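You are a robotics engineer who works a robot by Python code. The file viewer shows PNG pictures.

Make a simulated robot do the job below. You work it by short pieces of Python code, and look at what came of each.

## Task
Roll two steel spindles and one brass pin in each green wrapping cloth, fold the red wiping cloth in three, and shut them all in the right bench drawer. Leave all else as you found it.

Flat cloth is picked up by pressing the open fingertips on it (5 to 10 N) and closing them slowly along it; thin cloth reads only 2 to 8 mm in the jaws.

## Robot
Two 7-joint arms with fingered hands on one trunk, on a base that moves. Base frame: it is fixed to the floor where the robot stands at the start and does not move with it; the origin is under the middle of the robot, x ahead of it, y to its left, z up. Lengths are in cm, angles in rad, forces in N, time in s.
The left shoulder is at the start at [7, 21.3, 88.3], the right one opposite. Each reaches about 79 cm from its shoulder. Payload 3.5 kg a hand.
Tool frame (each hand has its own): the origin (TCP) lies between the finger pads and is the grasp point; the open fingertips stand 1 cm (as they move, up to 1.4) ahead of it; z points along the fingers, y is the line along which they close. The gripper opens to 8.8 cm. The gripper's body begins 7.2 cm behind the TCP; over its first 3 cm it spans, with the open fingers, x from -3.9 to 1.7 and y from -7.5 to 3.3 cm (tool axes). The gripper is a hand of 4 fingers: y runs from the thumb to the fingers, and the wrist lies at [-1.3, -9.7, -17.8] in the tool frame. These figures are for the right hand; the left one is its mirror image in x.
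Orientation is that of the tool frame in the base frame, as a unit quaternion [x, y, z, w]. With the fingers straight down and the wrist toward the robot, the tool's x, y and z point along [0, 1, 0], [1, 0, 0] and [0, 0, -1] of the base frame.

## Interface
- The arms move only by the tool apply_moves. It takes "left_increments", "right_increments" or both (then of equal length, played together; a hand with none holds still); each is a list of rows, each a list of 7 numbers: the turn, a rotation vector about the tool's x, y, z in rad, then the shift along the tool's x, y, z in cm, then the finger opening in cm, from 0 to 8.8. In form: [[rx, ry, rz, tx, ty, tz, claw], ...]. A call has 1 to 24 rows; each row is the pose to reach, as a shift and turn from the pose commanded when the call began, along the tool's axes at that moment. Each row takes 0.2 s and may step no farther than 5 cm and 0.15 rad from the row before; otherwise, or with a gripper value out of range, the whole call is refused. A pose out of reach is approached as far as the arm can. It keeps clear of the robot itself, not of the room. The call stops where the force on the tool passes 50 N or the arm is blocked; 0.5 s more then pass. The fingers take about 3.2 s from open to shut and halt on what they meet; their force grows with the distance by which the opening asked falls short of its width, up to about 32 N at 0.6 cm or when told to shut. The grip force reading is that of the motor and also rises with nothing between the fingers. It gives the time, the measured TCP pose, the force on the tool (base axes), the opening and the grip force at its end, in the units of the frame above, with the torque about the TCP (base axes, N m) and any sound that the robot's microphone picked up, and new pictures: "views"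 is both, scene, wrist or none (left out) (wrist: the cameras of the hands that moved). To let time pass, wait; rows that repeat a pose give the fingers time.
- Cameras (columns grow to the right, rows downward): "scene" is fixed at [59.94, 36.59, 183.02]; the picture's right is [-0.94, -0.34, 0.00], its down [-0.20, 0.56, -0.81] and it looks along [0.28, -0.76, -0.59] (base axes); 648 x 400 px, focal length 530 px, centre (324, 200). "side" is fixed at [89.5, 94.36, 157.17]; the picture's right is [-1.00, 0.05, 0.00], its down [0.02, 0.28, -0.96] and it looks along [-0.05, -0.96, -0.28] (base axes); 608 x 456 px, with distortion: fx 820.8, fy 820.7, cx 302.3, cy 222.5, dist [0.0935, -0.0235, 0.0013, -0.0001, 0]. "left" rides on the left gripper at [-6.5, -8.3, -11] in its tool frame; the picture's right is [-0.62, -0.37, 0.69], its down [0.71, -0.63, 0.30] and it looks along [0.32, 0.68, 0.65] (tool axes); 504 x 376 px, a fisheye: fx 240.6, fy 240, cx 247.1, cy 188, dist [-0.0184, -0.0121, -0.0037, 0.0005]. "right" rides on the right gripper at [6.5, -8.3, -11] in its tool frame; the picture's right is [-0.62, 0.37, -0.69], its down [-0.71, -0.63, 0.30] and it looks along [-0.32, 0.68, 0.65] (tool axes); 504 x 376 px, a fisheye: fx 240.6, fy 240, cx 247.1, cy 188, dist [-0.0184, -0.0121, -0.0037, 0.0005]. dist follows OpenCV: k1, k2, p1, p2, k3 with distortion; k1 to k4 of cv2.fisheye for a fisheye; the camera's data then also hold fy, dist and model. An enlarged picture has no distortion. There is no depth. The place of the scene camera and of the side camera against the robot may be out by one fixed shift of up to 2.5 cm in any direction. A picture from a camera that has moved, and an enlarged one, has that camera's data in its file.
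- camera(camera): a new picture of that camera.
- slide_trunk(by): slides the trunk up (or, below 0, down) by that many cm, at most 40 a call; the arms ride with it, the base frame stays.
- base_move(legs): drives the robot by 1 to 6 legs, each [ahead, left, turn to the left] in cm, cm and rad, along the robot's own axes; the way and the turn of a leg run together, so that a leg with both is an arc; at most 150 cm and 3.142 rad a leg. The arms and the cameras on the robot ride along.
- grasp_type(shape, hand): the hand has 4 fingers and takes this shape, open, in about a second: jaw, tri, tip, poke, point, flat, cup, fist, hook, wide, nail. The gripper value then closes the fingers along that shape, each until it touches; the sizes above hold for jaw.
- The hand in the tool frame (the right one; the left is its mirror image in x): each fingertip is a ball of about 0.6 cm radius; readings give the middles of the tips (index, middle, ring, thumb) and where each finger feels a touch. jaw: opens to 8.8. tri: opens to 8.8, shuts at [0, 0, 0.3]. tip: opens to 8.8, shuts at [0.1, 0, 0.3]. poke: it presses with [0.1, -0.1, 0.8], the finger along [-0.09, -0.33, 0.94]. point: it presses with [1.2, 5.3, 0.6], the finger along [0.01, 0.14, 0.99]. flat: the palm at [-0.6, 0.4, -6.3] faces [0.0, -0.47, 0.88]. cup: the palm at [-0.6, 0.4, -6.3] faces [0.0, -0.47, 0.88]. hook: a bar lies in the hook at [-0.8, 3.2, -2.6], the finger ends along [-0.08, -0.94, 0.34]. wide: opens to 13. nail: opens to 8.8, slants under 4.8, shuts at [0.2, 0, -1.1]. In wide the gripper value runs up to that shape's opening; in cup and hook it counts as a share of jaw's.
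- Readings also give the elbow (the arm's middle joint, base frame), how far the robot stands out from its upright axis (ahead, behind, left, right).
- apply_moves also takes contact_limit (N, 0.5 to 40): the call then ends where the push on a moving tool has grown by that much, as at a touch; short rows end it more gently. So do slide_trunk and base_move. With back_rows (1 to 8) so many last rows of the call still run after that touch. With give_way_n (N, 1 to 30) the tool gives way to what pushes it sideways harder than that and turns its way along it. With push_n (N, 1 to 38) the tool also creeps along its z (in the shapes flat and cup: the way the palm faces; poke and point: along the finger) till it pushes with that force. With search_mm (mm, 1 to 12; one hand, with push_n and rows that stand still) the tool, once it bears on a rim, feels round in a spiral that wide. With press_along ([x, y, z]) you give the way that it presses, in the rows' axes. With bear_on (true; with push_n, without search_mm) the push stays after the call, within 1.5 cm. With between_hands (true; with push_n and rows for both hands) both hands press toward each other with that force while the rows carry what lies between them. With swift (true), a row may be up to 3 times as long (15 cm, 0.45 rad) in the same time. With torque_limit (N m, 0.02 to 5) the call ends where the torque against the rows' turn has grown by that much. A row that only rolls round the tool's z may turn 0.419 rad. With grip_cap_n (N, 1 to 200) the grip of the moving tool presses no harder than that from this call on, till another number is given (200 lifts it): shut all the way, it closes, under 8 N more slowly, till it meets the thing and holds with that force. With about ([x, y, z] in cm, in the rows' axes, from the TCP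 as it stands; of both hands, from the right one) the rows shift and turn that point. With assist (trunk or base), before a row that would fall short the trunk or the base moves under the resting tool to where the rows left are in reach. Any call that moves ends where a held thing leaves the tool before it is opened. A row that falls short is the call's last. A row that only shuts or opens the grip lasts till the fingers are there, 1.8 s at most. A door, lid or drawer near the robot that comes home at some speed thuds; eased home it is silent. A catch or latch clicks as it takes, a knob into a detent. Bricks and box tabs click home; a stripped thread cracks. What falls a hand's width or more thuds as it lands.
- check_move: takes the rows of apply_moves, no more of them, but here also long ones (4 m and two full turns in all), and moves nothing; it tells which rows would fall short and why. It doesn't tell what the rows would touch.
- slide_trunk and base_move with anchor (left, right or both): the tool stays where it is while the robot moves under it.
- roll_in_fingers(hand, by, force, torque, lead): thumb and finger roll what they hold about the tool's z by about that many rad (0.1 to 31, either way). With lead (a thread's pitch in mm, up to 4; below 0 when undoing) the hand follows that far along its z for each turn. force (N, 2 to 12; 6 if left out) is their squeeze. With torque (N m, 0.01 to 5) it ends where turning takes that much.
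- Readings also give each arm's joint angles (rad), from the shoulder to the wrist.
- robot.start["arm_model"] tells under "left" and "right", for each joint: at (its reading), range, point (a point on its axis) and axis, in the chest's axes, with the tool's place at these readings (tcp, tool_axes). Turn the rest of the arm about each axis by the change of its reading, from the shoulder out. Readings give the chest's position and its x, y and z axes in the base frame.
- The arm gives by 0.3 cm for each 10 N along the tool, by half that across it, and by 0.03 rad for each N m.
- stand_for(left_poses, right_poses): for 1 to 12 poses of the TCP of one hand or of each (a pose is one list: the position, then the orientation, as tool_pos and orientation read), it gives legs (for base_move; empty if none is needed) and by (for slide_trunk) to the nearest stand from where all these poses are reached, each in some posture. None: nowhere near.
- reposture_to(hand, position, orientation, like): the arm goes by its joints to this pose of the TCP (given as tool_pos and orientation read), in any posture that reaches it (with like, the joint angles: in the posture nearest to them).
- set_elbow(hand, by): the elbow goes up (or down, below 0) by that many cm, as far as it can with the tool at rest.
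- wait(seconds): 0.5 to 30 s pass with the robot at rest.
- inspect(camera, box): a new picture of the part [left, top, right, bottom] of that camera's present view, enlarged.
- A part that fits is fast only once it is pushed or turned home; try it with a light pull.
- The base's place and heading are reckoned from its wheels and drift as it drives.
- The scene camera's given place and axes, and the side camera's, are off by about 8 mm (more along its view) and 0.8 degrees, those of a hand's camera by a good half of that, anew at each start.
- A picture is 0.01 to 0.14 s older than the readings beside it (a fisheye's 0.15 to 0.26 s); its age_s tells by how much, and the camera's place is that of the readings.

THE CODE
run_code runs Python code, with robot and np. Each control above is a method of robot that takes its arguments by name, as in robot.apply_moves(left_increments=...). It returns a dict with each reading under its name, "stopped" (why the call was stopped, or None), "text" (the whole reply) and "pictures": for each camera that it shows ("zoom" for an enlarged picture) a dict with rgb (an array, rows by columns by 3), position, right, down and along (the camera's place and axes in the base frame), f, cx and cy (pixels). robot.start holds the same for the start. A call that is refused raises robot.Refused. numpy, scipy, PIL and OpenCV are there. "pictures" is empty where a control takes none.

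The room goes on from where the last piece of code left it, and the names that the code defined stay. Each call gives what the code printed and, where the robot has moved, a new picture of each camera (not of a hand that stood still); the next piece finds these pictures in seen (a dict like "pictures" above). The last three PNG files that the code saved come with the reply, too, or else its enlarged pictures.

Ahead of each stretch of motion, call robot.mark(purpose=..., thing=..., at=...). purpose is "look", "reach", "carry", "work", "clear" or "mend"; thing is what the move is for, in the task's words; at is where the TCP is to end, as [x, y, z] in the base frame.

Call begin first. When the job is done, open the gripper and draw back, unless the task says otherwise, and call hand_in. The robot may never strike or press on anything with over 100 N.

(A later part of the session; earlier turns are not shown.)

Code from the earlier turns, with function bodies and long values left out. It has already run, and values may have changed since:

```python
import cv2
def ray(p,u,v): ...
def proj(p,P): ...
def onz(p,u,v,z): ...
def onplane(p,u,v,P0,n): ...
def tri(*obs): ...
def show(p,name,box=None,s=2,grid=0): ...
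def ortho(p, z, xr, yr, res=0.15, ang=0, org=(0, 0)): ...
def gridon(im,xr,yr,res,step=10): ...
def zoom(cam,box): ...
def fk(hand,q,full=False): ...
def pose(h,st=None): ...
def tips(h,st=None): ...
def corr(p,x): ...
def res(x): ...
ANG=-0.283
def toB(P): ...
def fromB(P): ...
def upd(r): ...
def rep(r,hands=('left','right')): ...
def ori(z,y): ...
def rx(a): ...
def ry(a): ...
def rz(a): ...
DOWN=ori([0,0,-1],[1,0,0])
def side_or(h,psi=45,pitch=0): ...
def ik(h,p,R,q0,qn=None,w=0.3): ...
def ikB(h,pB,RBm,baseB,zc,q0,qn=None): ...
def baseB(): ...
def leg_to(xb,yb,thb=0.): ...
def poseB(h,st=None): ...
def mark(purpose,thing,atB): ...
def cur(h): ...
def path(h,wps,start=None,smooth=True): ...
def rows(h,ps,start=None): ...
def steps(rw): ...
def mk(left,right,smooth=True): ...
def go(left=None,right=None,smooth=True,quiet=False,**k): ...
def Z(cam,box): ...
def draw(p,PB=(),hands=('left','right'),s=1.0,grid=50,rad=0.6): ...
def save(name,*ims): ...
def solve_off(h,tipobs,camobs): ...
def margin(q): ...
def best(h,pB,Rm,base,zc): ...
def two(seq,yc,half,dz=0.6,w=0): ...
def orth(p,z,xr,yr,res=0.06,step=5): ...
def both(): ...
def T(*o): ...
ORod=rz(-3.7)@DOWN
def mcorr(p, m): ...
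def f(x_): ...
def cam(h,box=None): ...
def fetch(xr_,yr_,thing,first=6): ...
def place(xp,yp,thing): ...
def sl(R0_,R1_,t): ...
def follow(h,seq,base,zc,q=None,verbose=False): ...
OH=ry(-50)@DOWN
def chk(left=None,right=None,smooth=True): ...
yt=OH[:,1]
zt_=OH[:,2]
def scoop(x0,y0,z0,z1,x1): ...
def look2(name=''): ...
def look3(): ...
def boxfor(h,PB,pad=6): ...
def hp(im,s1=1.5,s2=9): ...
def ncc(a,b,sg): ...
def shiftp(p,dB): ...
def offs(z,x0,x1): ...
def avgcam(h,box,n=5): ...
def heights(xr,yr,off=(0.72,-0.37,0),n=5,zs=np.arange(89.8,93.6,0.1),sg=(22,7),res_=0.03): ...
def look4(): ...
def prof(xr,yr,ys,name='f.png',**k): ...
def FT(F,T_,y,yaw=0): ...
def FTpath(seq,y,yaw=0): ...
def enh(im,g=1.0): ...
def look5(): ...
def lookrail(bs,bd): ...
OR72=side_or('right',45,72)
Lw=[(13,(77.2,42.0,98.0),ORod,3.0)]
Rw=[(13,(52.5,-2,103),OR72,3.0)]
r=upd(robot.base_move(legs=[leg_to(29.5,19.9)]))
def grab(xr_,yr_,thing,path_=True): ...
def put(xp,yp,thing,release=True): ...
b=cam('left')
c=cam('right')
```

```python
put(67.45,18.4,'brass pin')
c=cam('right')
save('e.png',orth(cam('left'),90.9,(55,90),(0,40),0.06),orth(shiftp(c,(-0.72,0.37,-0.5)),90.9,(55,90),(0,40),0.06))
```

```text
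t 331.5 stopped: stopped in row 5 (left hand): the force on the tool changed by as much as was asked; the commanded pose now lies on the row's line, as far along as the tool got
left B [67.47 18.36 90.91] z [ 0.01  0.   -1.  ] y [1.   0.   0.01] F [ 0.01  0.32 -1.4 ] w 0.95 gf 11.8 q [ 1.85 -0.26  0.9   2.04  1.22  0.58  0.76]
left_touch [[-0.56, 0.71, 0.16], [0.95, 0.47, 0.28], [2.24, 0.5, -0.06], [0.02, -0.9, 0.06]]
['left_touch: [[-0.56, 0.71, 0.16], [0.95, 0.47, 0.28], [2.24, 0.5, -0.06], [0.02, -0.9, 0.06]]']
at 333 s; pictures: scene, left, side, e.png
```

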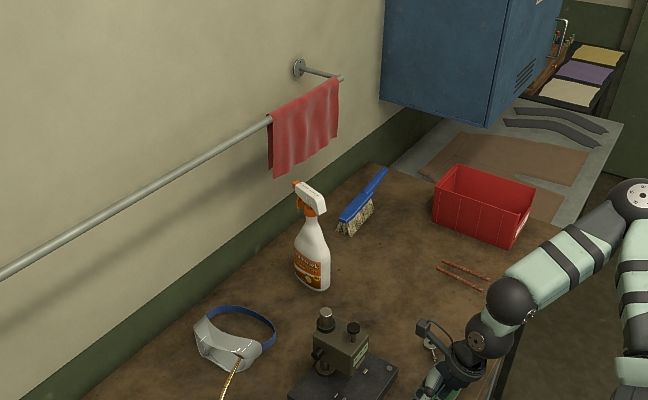

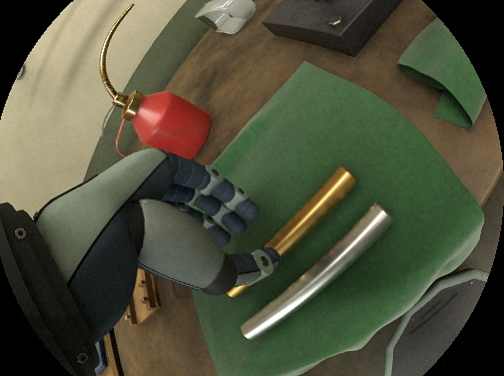

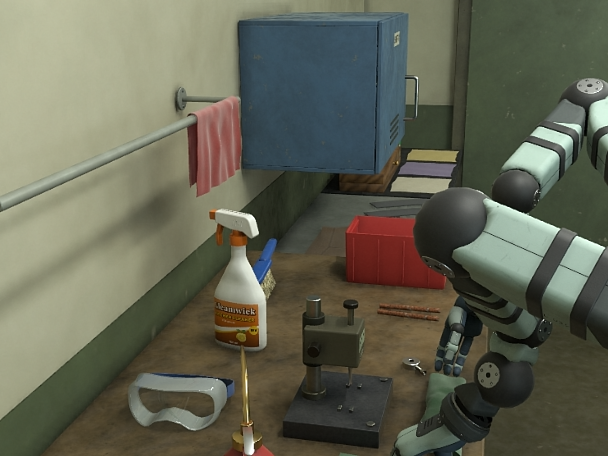

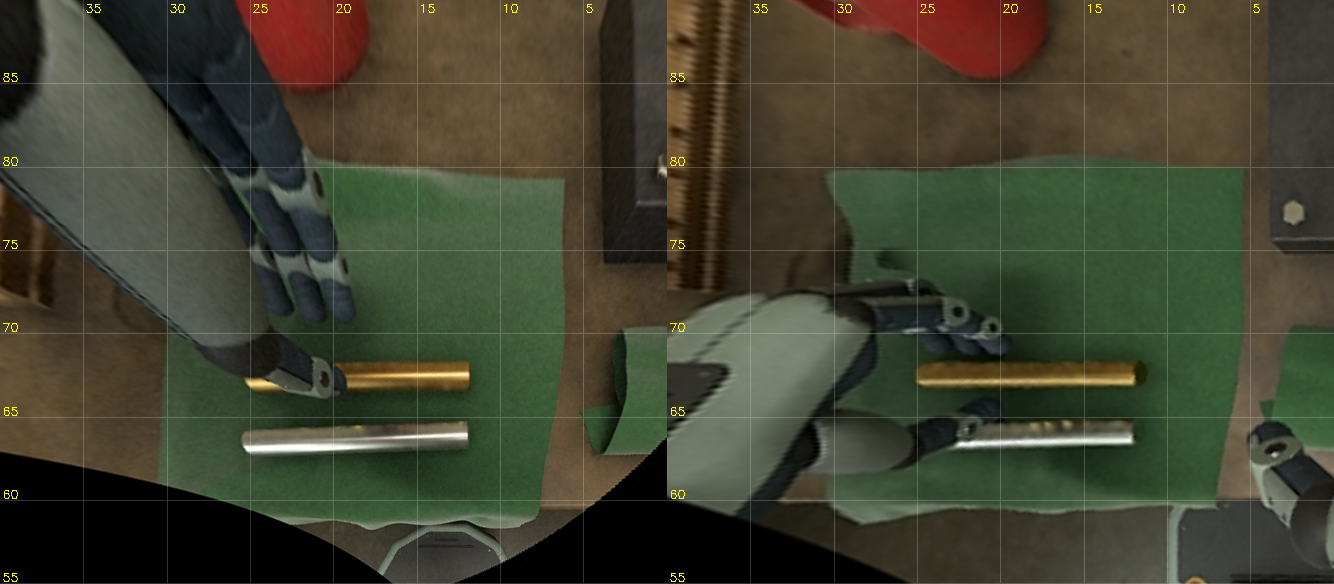

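```python
p0=cur('left')[0]
W=[(4,(74.5,30,97.5),rz(-2)@DOWN,3.0),(3,(80,39.5,97.5),ORod,3.0),(7,(102.0,41.5,96.3),ORod,3.0),(2,(102.3,41.5,94.3),ORod,3.0),(2,(102.3,41.5,92.3),ORod,3.0)]
kw=mk(W,None); t=robot.check_move(**kw)['text']; print(t[:400])
if 'every row is in reach' in t:
    grab(102.3,41.5,'steel spindle')
```

```text
every row is in reach
left fingertips at the last pose, as now bent (base frame): [[111.3, 10.1, 92.0], [111.8, 11.5, 91.9], [112.3, 12.7, 92.2], [108.1, 11.8, 92.0]]
t 340.4 stopped: None
left B [102.45  41.53  92.39] z [ 0. -0. -1.] y [ 1.   -0.07  0.  ] F [1.22 0.46 0.4 ] w 1.16 gf 12.1 q [ 1.52  0.15  0.64  0.46  0.38 -0.35 -0.71]
left_touch [[-0.54, 0.63, 0.2], [0.9, 0.47, 0.28], [2.31, 0.54, 0.04], [0.03, -1.16, 0.15]]
['left_touch: [[-0.54, 0.63, 0.2], [0.9, 0.47, 0.28], [2.31, 0.54, 0.04], [0.03, -1.16, 0.15]]']
at 340 s; pictures: scene, left, side
```

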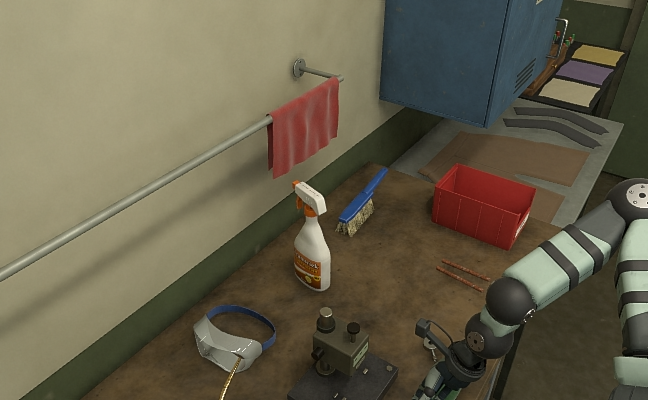

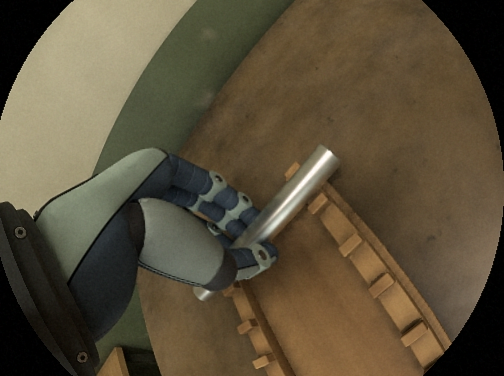

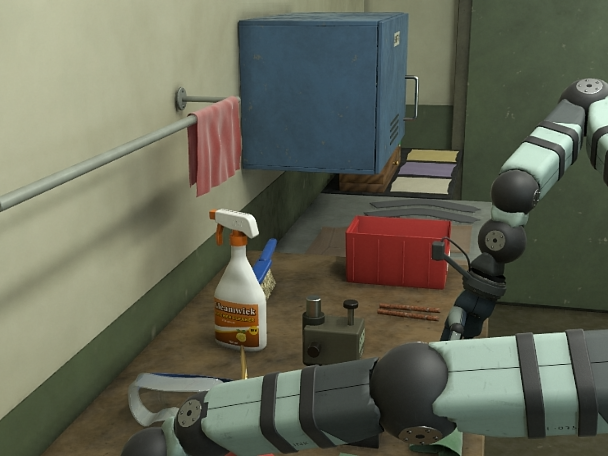

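```python
put(71.05,18.4,'steel spindle',release=False)
mark('work','steel spindle',[67,18.4,92])
W=[(2,(71.1,18.4,91.15),DOWN,2.0),(4,)+FT((72.9,90.95),(69.45,92.75),18.4),(11,)+FT((68.65,90.95),(65.2,92.75),18.4)]
t=robot.check_move(**mk(W,None,False))['text']; print(t[:300])
if 'every row is in reach' in t: r=go(W,smooth=False)
c=cam('right')
save('e.png',orth(cam('left'),90.9,(55,90),(0,40),0.06),orth(shiftp(c,(-0.72,0.37,-0.5)),90.9,(55,90),(0,40),0.06))
```

```text
t 346.8 stopped: stopped in row 5 (left hand): the force on the tool changed by as much as was asked; the commanded pose now lies on the row's line, as far along as the tool got
left B [71.06 18.35 90.88] z [ 0. -0. -1.] y [1. 0. 0.] F [-0.07 -0.12 -0.6 ] w 1.05 gf 11.9 q [ 1.81 -0.15  0.92  1.94  1.15  0.58  0.54]
left_touch [[-0.47, 0.63, 0.25], [0.93, 0.42, 0.19], [2.23, 0.25, -0.03], [-0.01, -1.08, 0.22]]
['left_touch: [[-0.47, 0.63, 0.25], [0.93, 0.42, 0.19], [2.23, 0.25, -0.03], [-0.01, -1.08, 0.22]]']
every row is in reach
left fingertips at the last pose, as now bent (base frame): [[70.0, -1.6, 91.3], [70.3, -0.2, 91.4], [70.7, 1.0, 91.7], [68.0, -0.8, 92.5]]
t 350.5 stopped: None
left B [67.05 18.43 92.06] z [-0.46 -0.   -0.89] y [ 0.89  0.   -0.46] F [0.07 0.12 0.1 ] w 2.72 gf 0.1 q [1.84 0.01 1.02 1.83 1.02 0.04 0.22]
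at 351 s; pictures: scene, left, side, e.png
```

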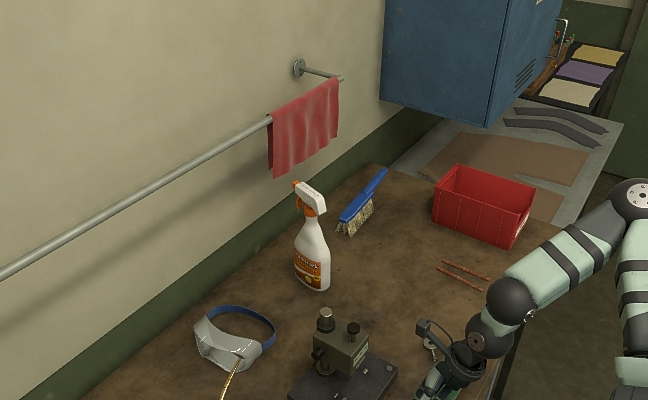

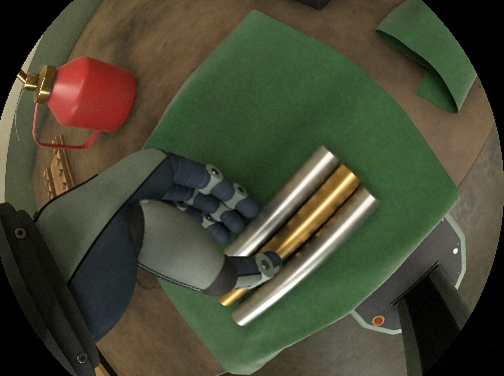

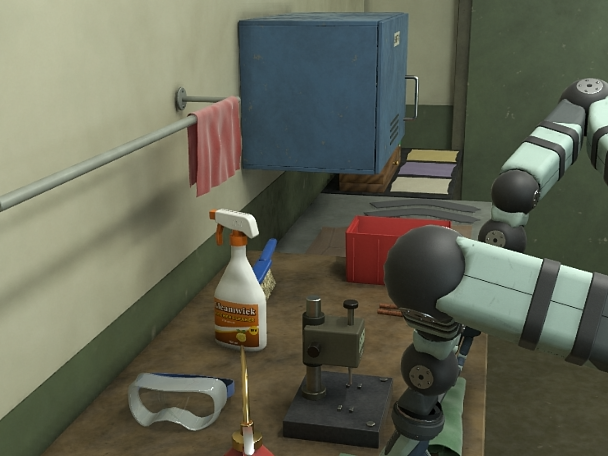

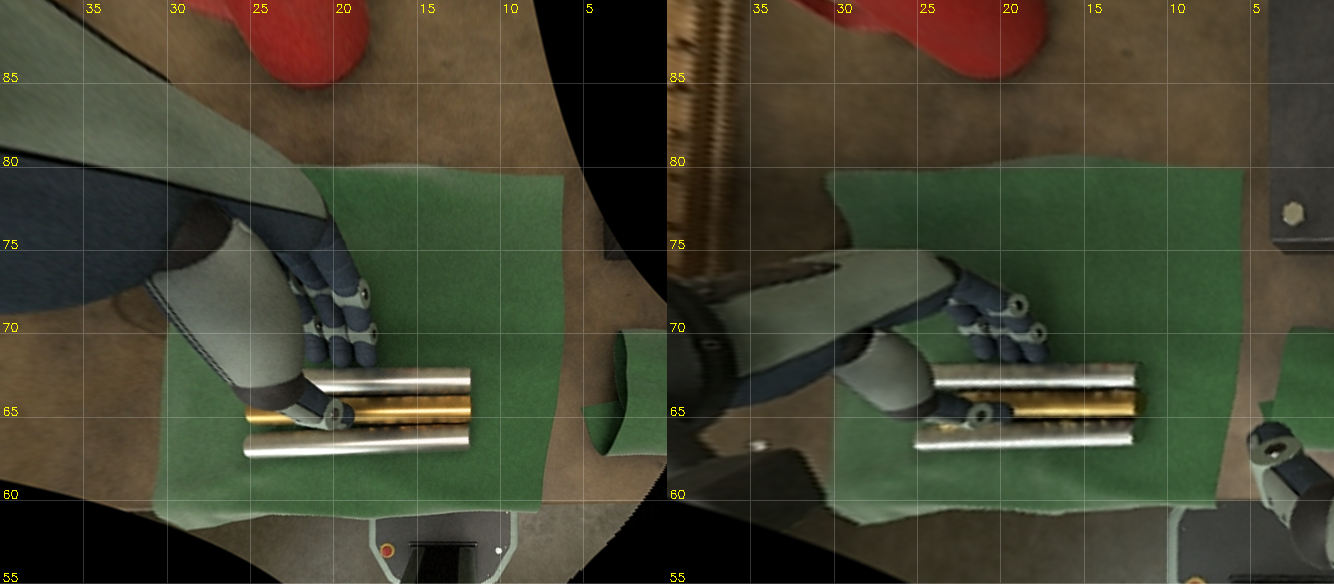

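```python
mark('reach','green wrapping cloth',[60.6,28.4,88.5])
p0,R0,_=cur('left'); pr0,Rr0,_=cur('right')
Lw=[(2,p0+[0.7,0,0.8],R0,2.9),(3,(70,20,97),ry(16)@DOWN,3.8),(6,(77,28.4,101),ry(-10)@DOWN,5.6)]
Rw=[(11,(70,-6,106),sl(Rr0,ry(-10)@DOWN,0.8),5.6)]
chk(Lw,Rw)
```

```text
{'left_increments': (11, (2.38, 0.076)), 'right_increments': (11, (0.54, 0.122))} ['right hand would fall short: row 10, 11 (row 10: joint 4 at its end (1 is at the shoulder); short by 0.2 cm and 0.07 rad; the last pose is in reach with the trunk moved by -10.0 cm; with assist the robot looks for a place from which the rows are in reach)']
at 351 s; pictures: scene, side
```

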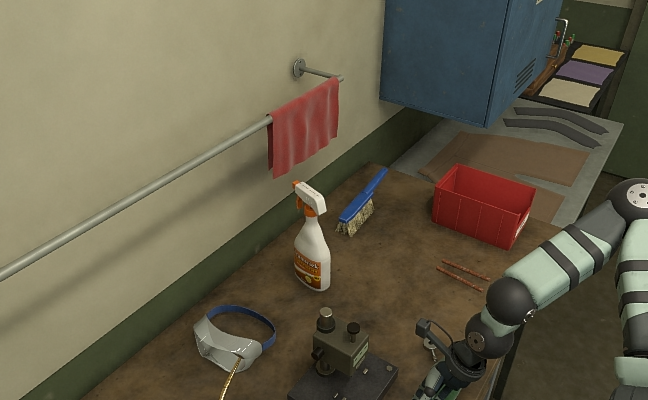

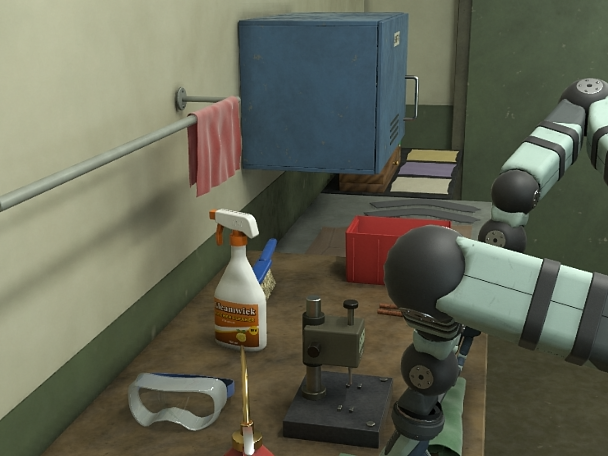

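```python
r=go(Lw,None,quiet=True)
r=upd(robot.base_move(legs=[leg_to(6,18.8)])); rep(r,['left','right']); print(baseB())
b=cam('left'); save('e.png',draw(b,s=1.3,hands=()),orth(b,90.0,(52,85),(0,40),0.06))
print(OH,yt,zt_)
```

```text
t 355.8 stopped: None
left B [ 53.69  27.75 101.08] z [ 0.17  0.   -0.98] y [0.98 0.   0.17] F [ 0.06 -0.19  0.6 ] w 5.51 gf 0.1 q [2.08 0.24 0.9  2.19 1.1  0.67 0.31]
right B [ 43.61  -2.9  102.97] z [ 0.22  0.71 -0.67] y [ 0.22 -0.7  -0.68] F [-0.01 -0.32 -0.7 ] w 2.96 gf 0.0 q [2.61 1.   0.4  2.5  0.81 0.12 1.2 ]
[ 6.23 18.51  0.  ]
[[ 0.    0.64  0.77]
 [ 1.    0.    0.  ]
 [ 0.    0.77 -0.64]] [0.64 0.   0.77] [ 0.77  0.   -0.64]
at 356 s; pictures: scene, right, left, side, e.png
```

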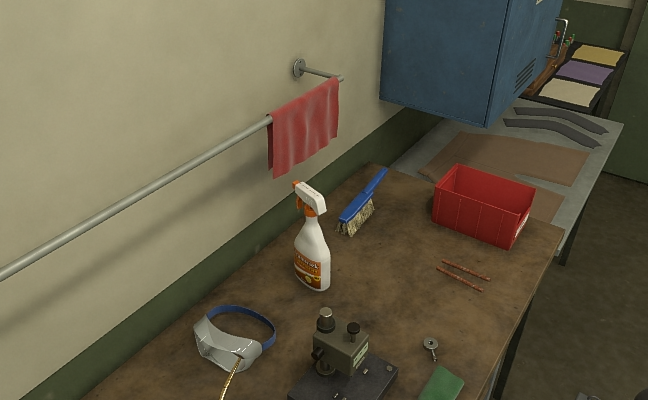

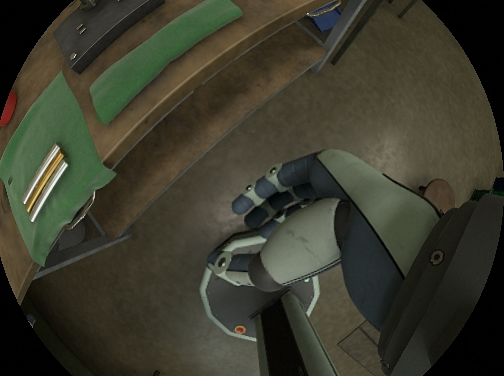

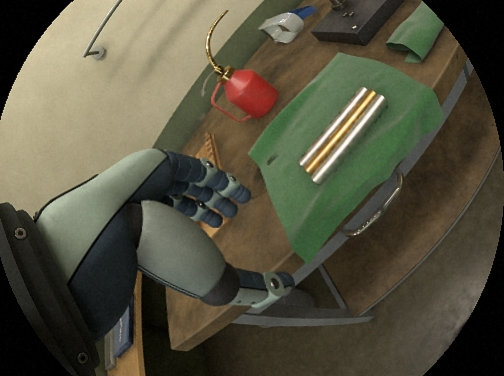

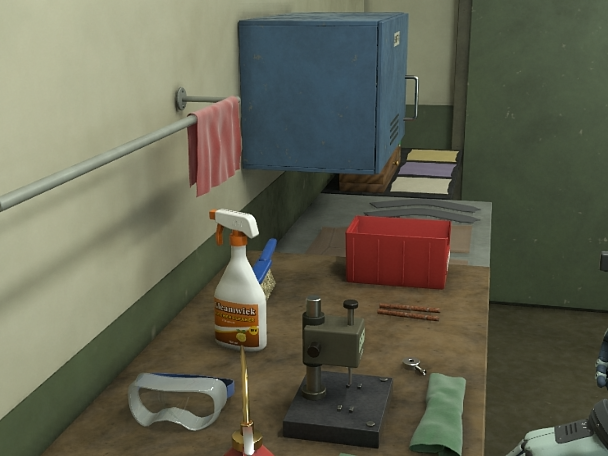

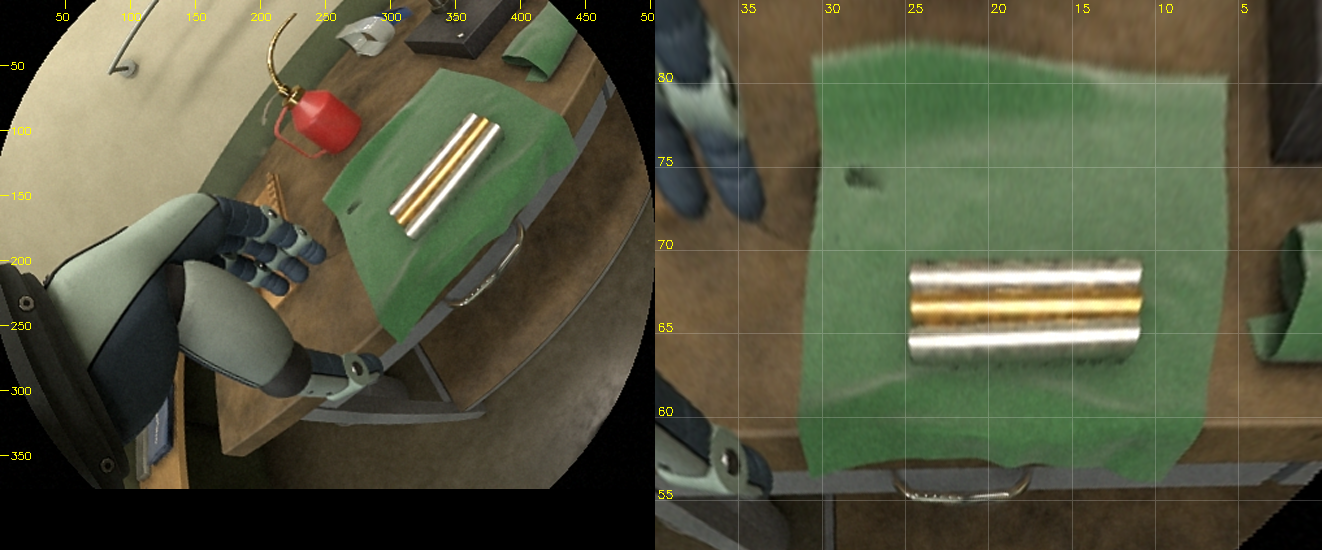

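```python
pr0,Rr0,_=cur('right')
Lw=[(14,(55,28.4,89.5),OH,5.8)]
cands={
 'direct':[(18,(55.7,9.0,90),OH,5.8)],
 'a':[(9,(56,-8,99),sl(Rr0,OH,0.5),4.5),(9,(55.7,9.0,90),OH,5.8)],
 'b':[(9,(56,-12,97),sl(Rr0,OH,0.55),4.5),(5,(56,-4,93),OH,5.5),(5,(55.7,9.0,90),OH,5.8)],
}
for k_,W in cands.items():
    kw=mk(None,W); print(k_,steps(kw['right_increments']),robot.check_move(**kw)['text'].split('\n')[0][:300])
print(robot.check_move(**mk(Lw,None))['text'].split('\n')[0][:300])
```

```text
direct (np.float64(1.19), np.float64(0.11)) right hand would fall short: row 11, 12, 13, 14, 15, 16, 17, 18 (row 11: the arm would meet the robot's body; short by 0.4 cm and 0.035 rad; another posture of the arm reaches the last pose; with assist the robot looks for a place from which the rows are in reach)
a (np.float64(3.3), np.float64(0.11)) every row is in reach
b (np.float64(3.34), np.float64(0.177)) every row is in reach
left hand would fall short: row 8, 9, 10, 11, 12, 13, 14 (row 8: joint 2, 5 at its end (1 is at the shoulder); short by 1.0 cm and 0.07 rad; another posture of the arm reaches the last pose; with assist the robot looks for a place from which the rows are in reach)
at 356 s; pictures: scene, side
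```

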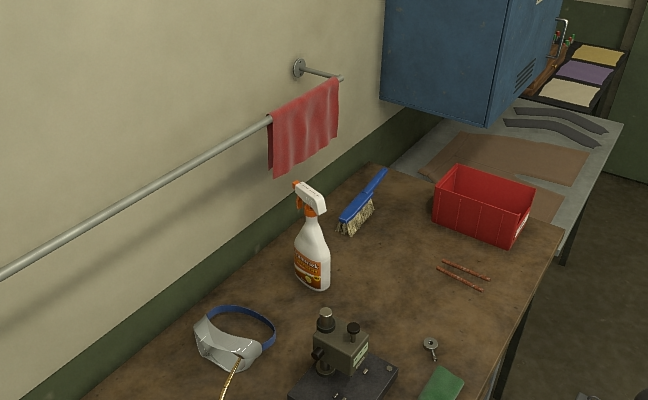

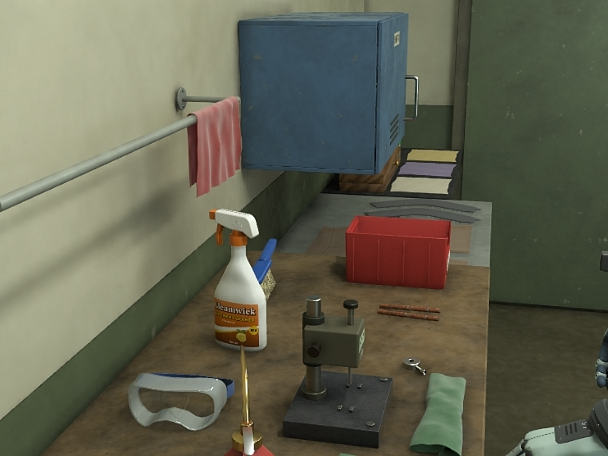

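```python
pl0,Rl0,_=cur('left')
Rw=cands['a']
for nm,Lw in {
 'a':[(9,(57,38,98),sl(Rl0,OH,0.45),5.8),(9,(55,28.4,89.5),OH,5.8)],
 'b':[(9,(57,45,98),sl(Rl0,OH,0.55),5.8),(9,(55,28.4,89.5),OH,5.8)],
 'c':[(8,(59,45,98),sl(Rl0,OH,0.3),5.8),(4,(57,42,94),OH,5.8),(6,(55,28.4,89.5),OH,5.8)],
 'd':[(9,(62,34,99),sl(Rl0,OH,0.5),5.8),(4,(58,32,96),OH,5.8),(5,(55,28.4,89.5),OH,5.8)],
 'e':[(8,(57,48,100),rz(-20)@sl(Rl0,OH,0.4),5.8),(10,(55,28.4,89.5),OH,5.8)],
 'f':[(8,(57,42,100),rx(-25)@sl(Rl0,OH,0.5),5.8),(10,(55,28.4,89.5),OH,5.8)],
 }.items():
    kw=mk(Lw,Rw); print(nm,steps(kw['left_increments']),[l[:200] for l in robot.check_move(**kw)['text'].split('\n') if 'fingertips at' not in l])
```

```text
a (np.float64(2.43), np.float64(0.043)) ['every row is in reach']
b (np.float64(3.75), np.float64(0.043)) ['every row is in reach']
c (np.float64(4.1), np.float64(0.122)) ['every row is in reach']
d (np.float64(2.51), np.float64(0.087)) ['every row is in reach']
e (np.float64(4.46), np.float64(0.056)) ['every row is in reach']
f (np.float64(3.32), np.float64(0.07)) ['every row is in reach']
at 356 s; pictures: scene, side
```

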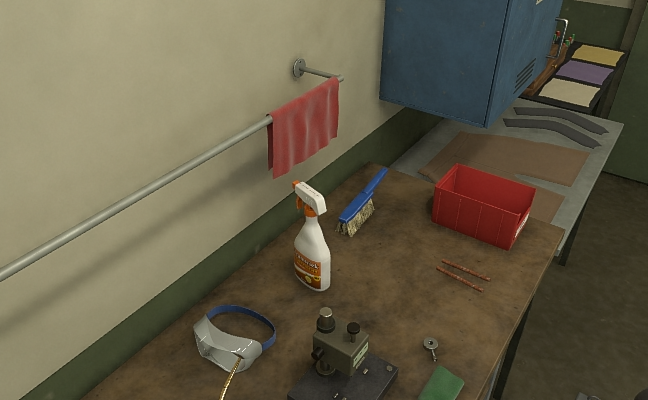

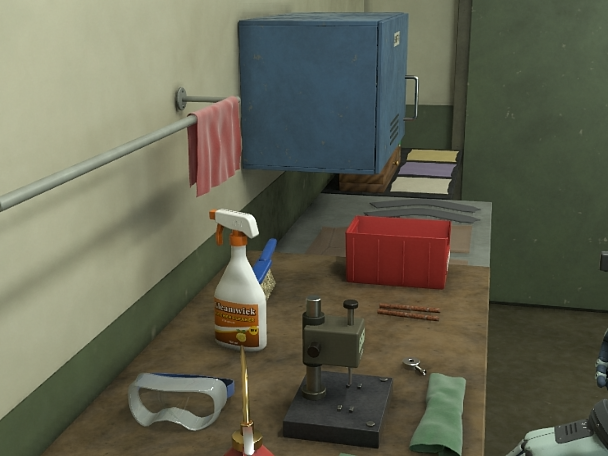

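```python
Lw=[(9,(57,38,98),sl(Rl0,OH,0.45),5.8),(9,(55,28.4,89.5),OH,5.8)]
r=go(Lw,Rw)
b=cam('left'); c=cam('right')
def face(p,x,yr,zr,res=0.04):
    ys=np.arange(yr[1],yr[0],-res); zs=np.arange(zr[1],zr[0],-res); Y,Zz=np.meshgrid(ys,zs)
    P=np.stack([np.full(Y.size,x),Y.ravel(),Zz.ravel()],1); c_,s_=np.cos(ANG),np.sin(ANG)
    Pb=np.stack([c_*P[:,0]-s_*P[:,1],s_*P[:,0]+c_*P[:,1],P[:,2]],1)
    uv=proj(p,Pb).astype(np.float32); im=cv2.remap(p['rgb'],uv[:,0].reshape(Y.shape),uv[:,1].reshape(Y.shape),cv2.INTER_LINEAR)
    for y in range(int(np.ceil(yr[0]/5)*5),int(yr[1]),5):
        u=int((yr[1]-y)/res); cv2.line(im,(u,0),(u,im.shape[0]),(160,160,160),1); cv2.putText(im,str(y),(u+2,12),0,0.4,(255,255,0),1)
    for z in range(int(np.ceil(zr[0]/2)*2),int(zr[1]),2):
        v=int((zr[1]-z)/res); cv2.line(im,(0,v),(12,v),(255,255,0),1); cv2.putText(im,str(z),(14,v+4),0,0.4,(255,255,0),1)
    return im
save('d.png',draw(b,s=1.5,hands=()),draw(c,s=1.5,hands=()))
save('e.png',np.vstack([face(b,59.0,(0,38),(76,95)),face(c,59.7,(0,38),(76,95))]))
```

```text
t 360.0 stopped: None
left B [54.96 28.43 89.55] z [ 0.77  0.   -0.64] y [ 0.64 -0.    0.77] F [ 0.62 -0.34  0.4 ] w 5.78 gf 0.0 q [ 1.52 -0.21  0.02  1.83 -0.68  1.91 -0.68]
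right B [55.65  9.1  89.99] z [ 0.77 -0.   -0.64] y [0.64 0.   0.77] F [-0.28 -0.81 -0.3 ] w 5.71 gf 0.1 q [ 1.46  0.12  0.53  1.85  0.43  1.87 -0.13]
at 360 s; pictures: scene, right, left, side, d.png, e.png
```

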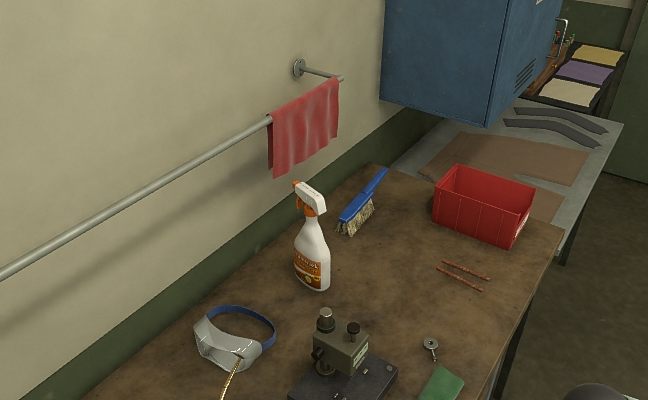

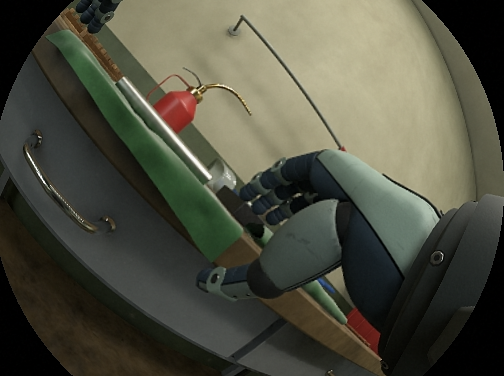

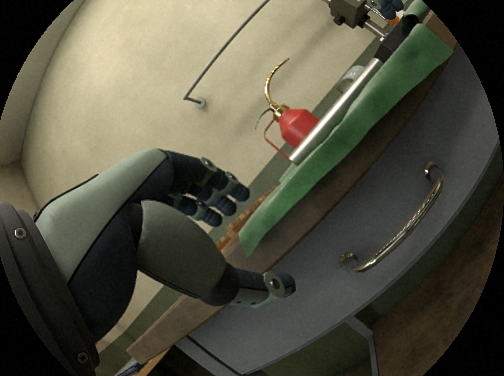

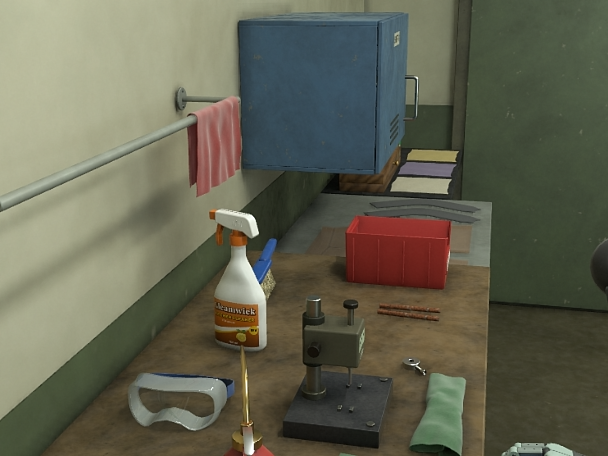

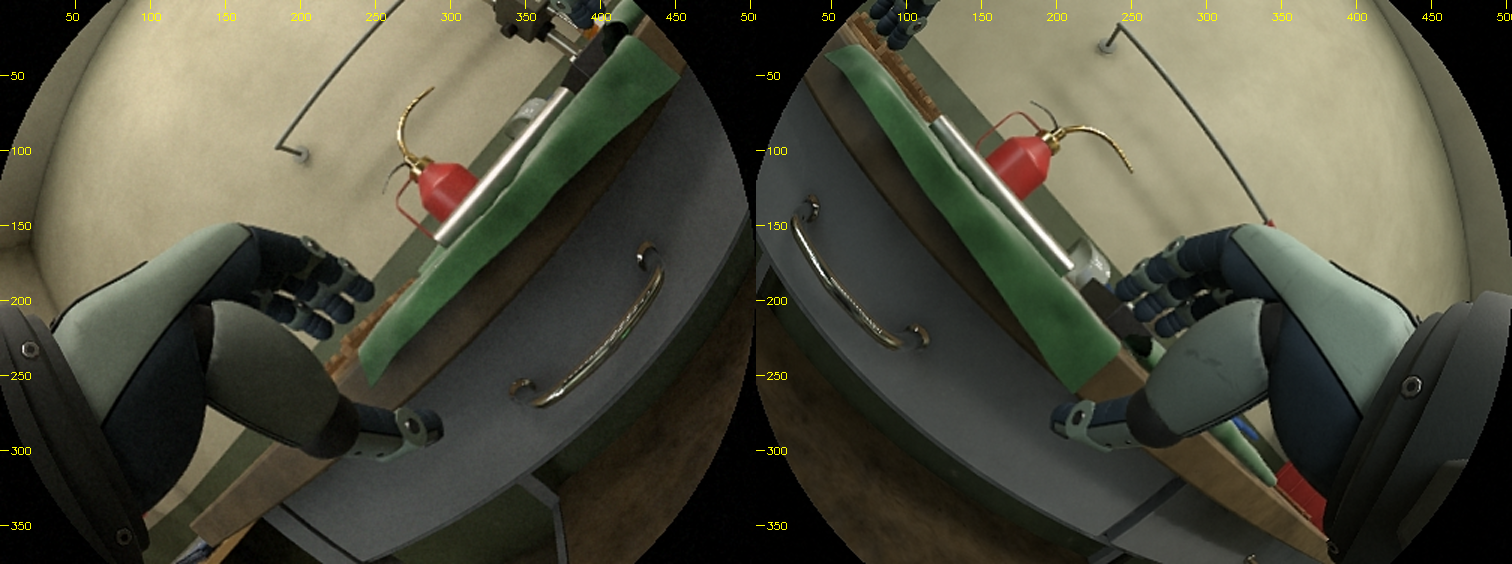

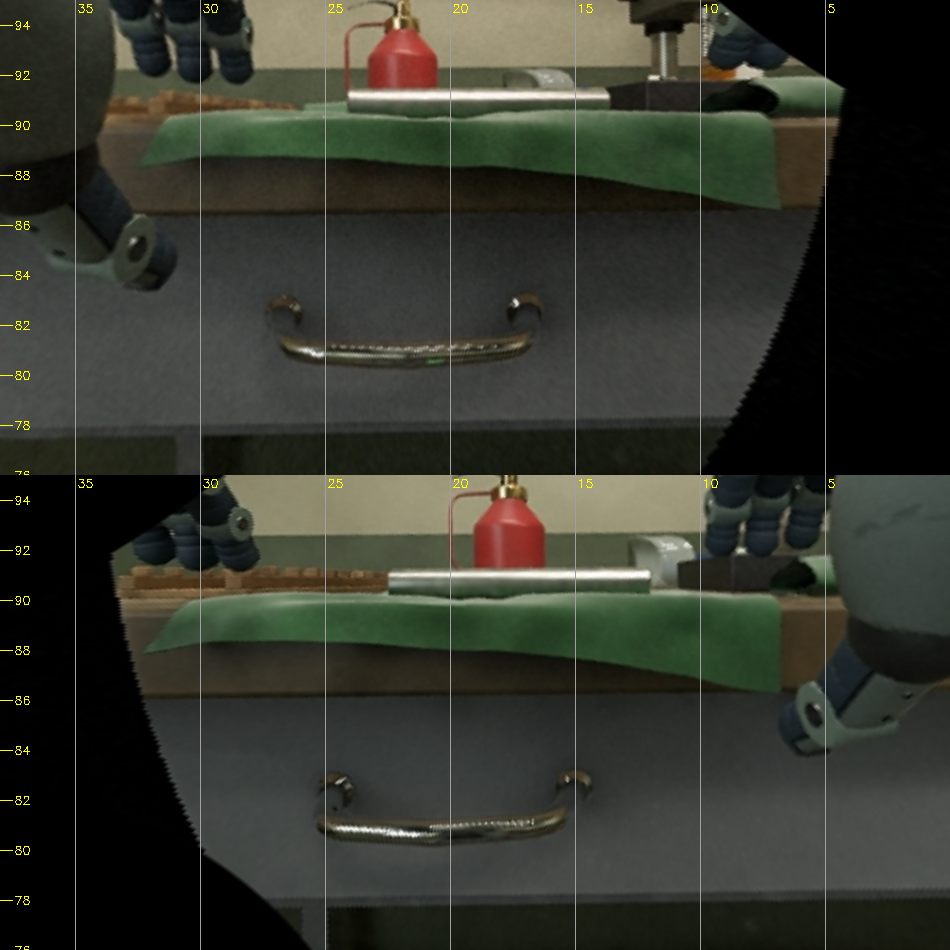

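```python
bS=cam('left'); cS=cam('right')
zl=cam('left',[400,20,480,90]); zr=cam('right',[170,200,270,290]); zl2=cam('left',[220,200,300,280]); zr2=cam('right',[30,15,100,85])
save('d.png',enh(draw(zl,s=1.3,hands=())).astype(np.uint8),enh(draw(zr,s=1.3,hands=())).astype(np.uint8))
save('e.png',enh(draw(zl2,s=1.3,hands=())).astype(np.uint8),enh(draw(zr2,s=1.3,hands=())).astype(np.uint8))
cc=shiftp(cS,(-0.72,0.37,0))
print('hem R',T((bS,453,50),(cc,212.7,262)),'hem L',T((bS,247,258),(cc,47,38)))
print('rosette L',T((bS,523/1.5,391/1.5),(cc,(807-756)/1.5,209/1.5)),'R',T((bS,648/1.5,254/1.5),(cc,(916-756)/1.5,336/1.5)))
```

```text
hem R (array([57.94,  7.63, 86.81]), [0.13, 0.13]) hem L (array([59.96, 33.01, 88.06]), [0.2, 0.2])
rosette L (array([65.49, 28.35, 79.28]), [0.13, 0.13]) R (array([64.5 , 15.26, 80.09]), [0.02, 0.02])
at 360 s; pictures: d.png, e.png
```

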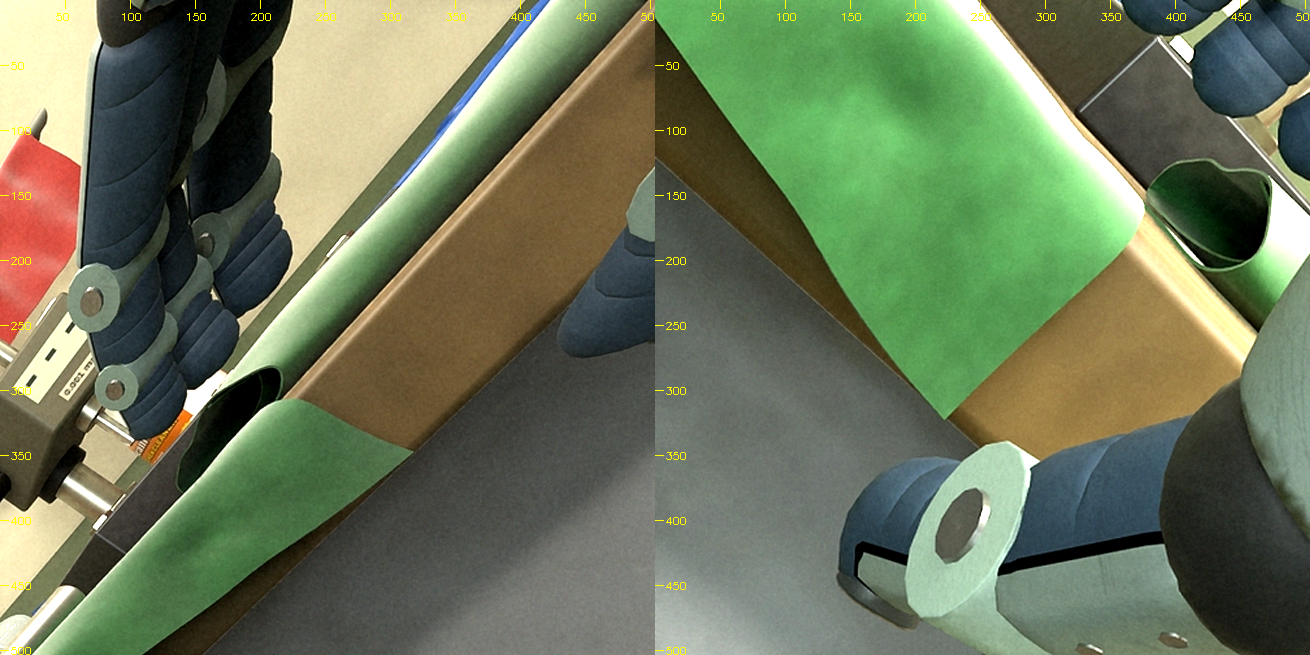

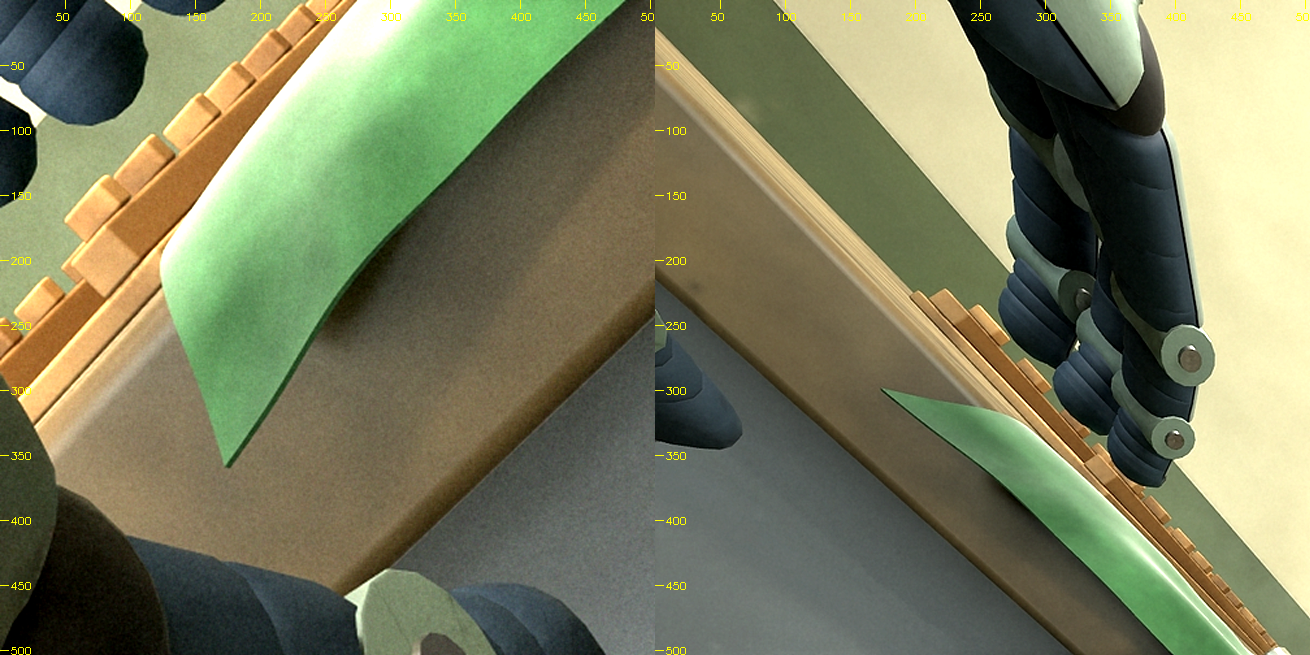

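```python
def thp(x,y,z,w): return np.array([x,y,z])+(w/2+0.62)*yt-0.2*zt_
Lw=[(4,thp(56.3,27.7,86.2,5.8),OH,5.8),(3,thp(58.8,27.7,86.2,5.8),OH,5.8)]
Rw=[(4,thp(57.0,8.7,85.7,6.2),OH,6.2),(3,thp(59.5,8.7,85.7,6.2),OH,6.2)]
chk(Lw,Rw)
r=go(Lw,Rw,contact_limit=4)
print([np.round(toB(tips(h)[i]),2) for h in('left','right') for i in(0,3)])
def lookhem():
    b=cam('left',[190,130,370,330]); c=cam('right',[130,130,310,330]); save('d.png',enh(draw(b,s=1.45,hands=()),0.8).astype(np.uint8),enh(draw(c,s=1.45,hands=()),0.8).astype(np.uint8))
lookhem()
```

```text
{'left_increments': (7, (0.94, 0.0)), 'right_increments': (7, (1.06, 0.001))} ['every row is in reach']
t 363.8 stopped: None
left B [60.9  27.72 88.88] z [ 0.76 -0.   -0.65] y [0.65 0.   0.76] F [-1.29 -0.58  0.1 ] w 6.05 gf 0.1 q [ 1.5  -0.07  0.15  1.62 -0.66  1.68 -0.8 ]
right B [61.77  8.64 88.71] z [ 0.76  0.   -0.65] y [ 0.65 -0.    0.76] F [-0.22 -0.69 -0.4 ] w 6.15 gf 0.1 q [ 1.5   0.03  0.43  1.64  0.41  1.65 -0.03]
left_touch [None, None, None, [0.02, -3.2, 0.46]]
['left_touch: [-, -, -, [0.02, -3.2, 0.46]]']
[array([63.41, 27.23, 91.35]), array([58.69, 27.69, 85.86]), array([64.3 ,  9.1 , 91.29]), array([59.59,  8.69, 85.64])]
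at 364 s; pictures: scene, right, left, side, d.png
```

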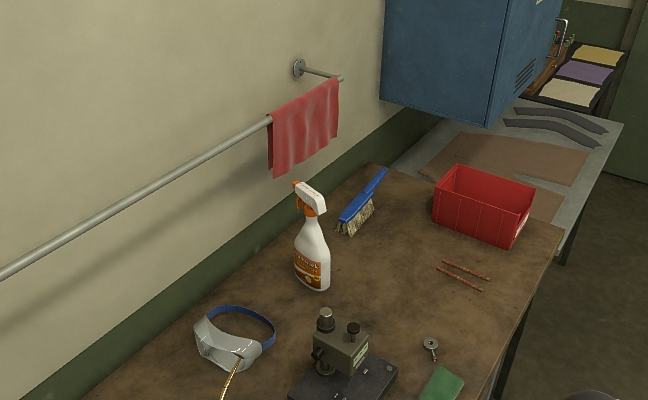

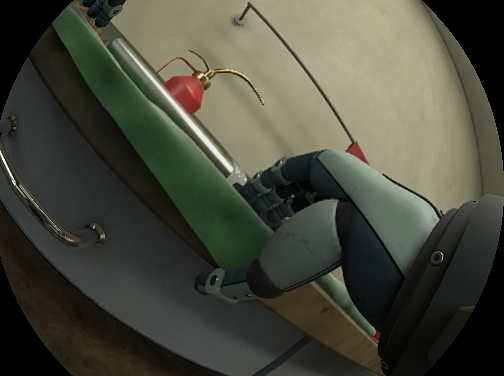

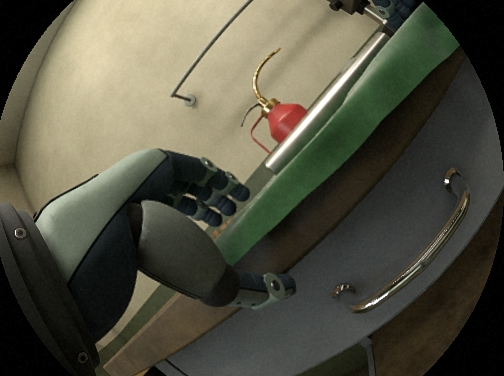

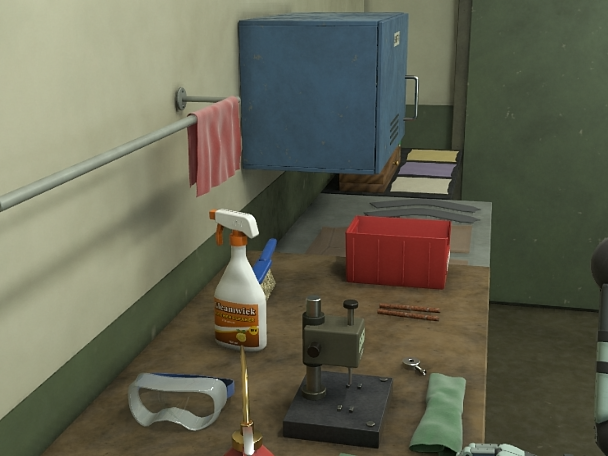

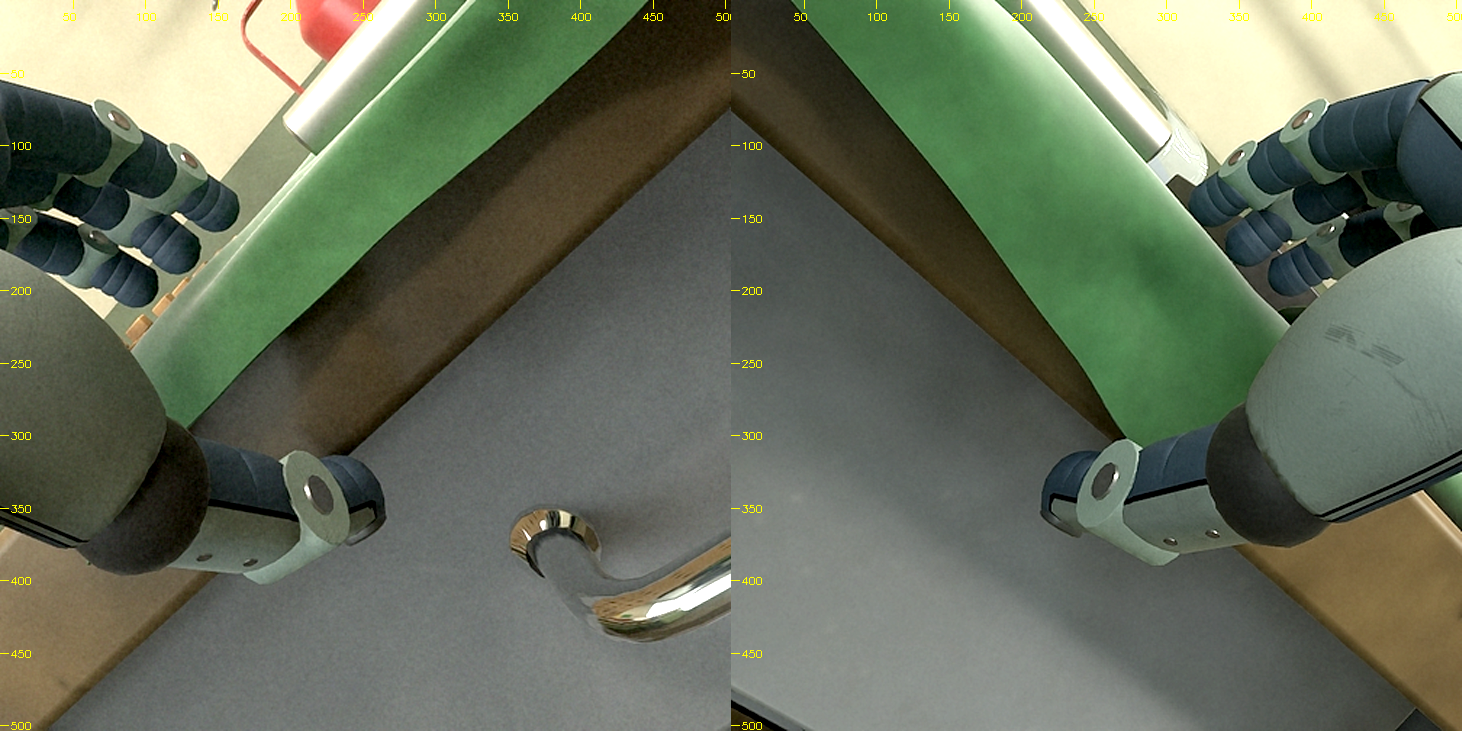

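```python
def scoop2(x0,y,z0,w0,x1,z1,n=11):
    out=[]
    for k in range(1,n+1):
        w=w0*(1-k/n); t=min(1,k/n*1.1)
        x=x0+(x1-x0)*max(0,(t-0.4)/0.6)
        out.append((1,thp(x,y,z0+(z1-z0)*t,w),OH,w))
    return out+[(2,None,None,0)]
mark('work','green wrapping cloth',[59,27.7,90.3])
Lw=scoop2(58.5,27.7,86.2,5.8,58.5,89.9); Rw=scoop2(59.25,8.7,85.7,6.2,58.7,90.1)
chk(Lw,Rw,smooth=False)
r=go(Lw,Rw,smooth=False,contact_limit=10,grip_cap_n=15)
lookhem()
```

```text
{'left_increments': (13, (0.56, 0.004)), 'right_increments': (13, (0.51, 0.006))} ['every row is in reach']
t 366.9 stopped: None
left B [58.8  27.69 90.68] z [ 0.77  0.   -0.64] y [ 0.64 -0.    0.77] F [ 0.11 -0.38  4.7 ] w 0.0 gf 5.1 q [ 1.56 -0.13  0.11  1.75 -0.66  1.77 -0.76]
right B [58.9   8.68 90.67] z [ 0.77  0.01 -0.64] y [0.64 0.   0.77] F [-0.24 -0.59 -0.4 ] w 0.0 gf 15.0 q [ 1.53  0.09  0.48  1.79  0.42  1.76 -0.07]
left_touch [None, None, None, [-0.01, -0.3, 0.74]]
['left_touch: [-, -, -, [-0.01, -0.3, 0.74]]']
at 367 s; pictures: scene, right, left, side, d.png
```

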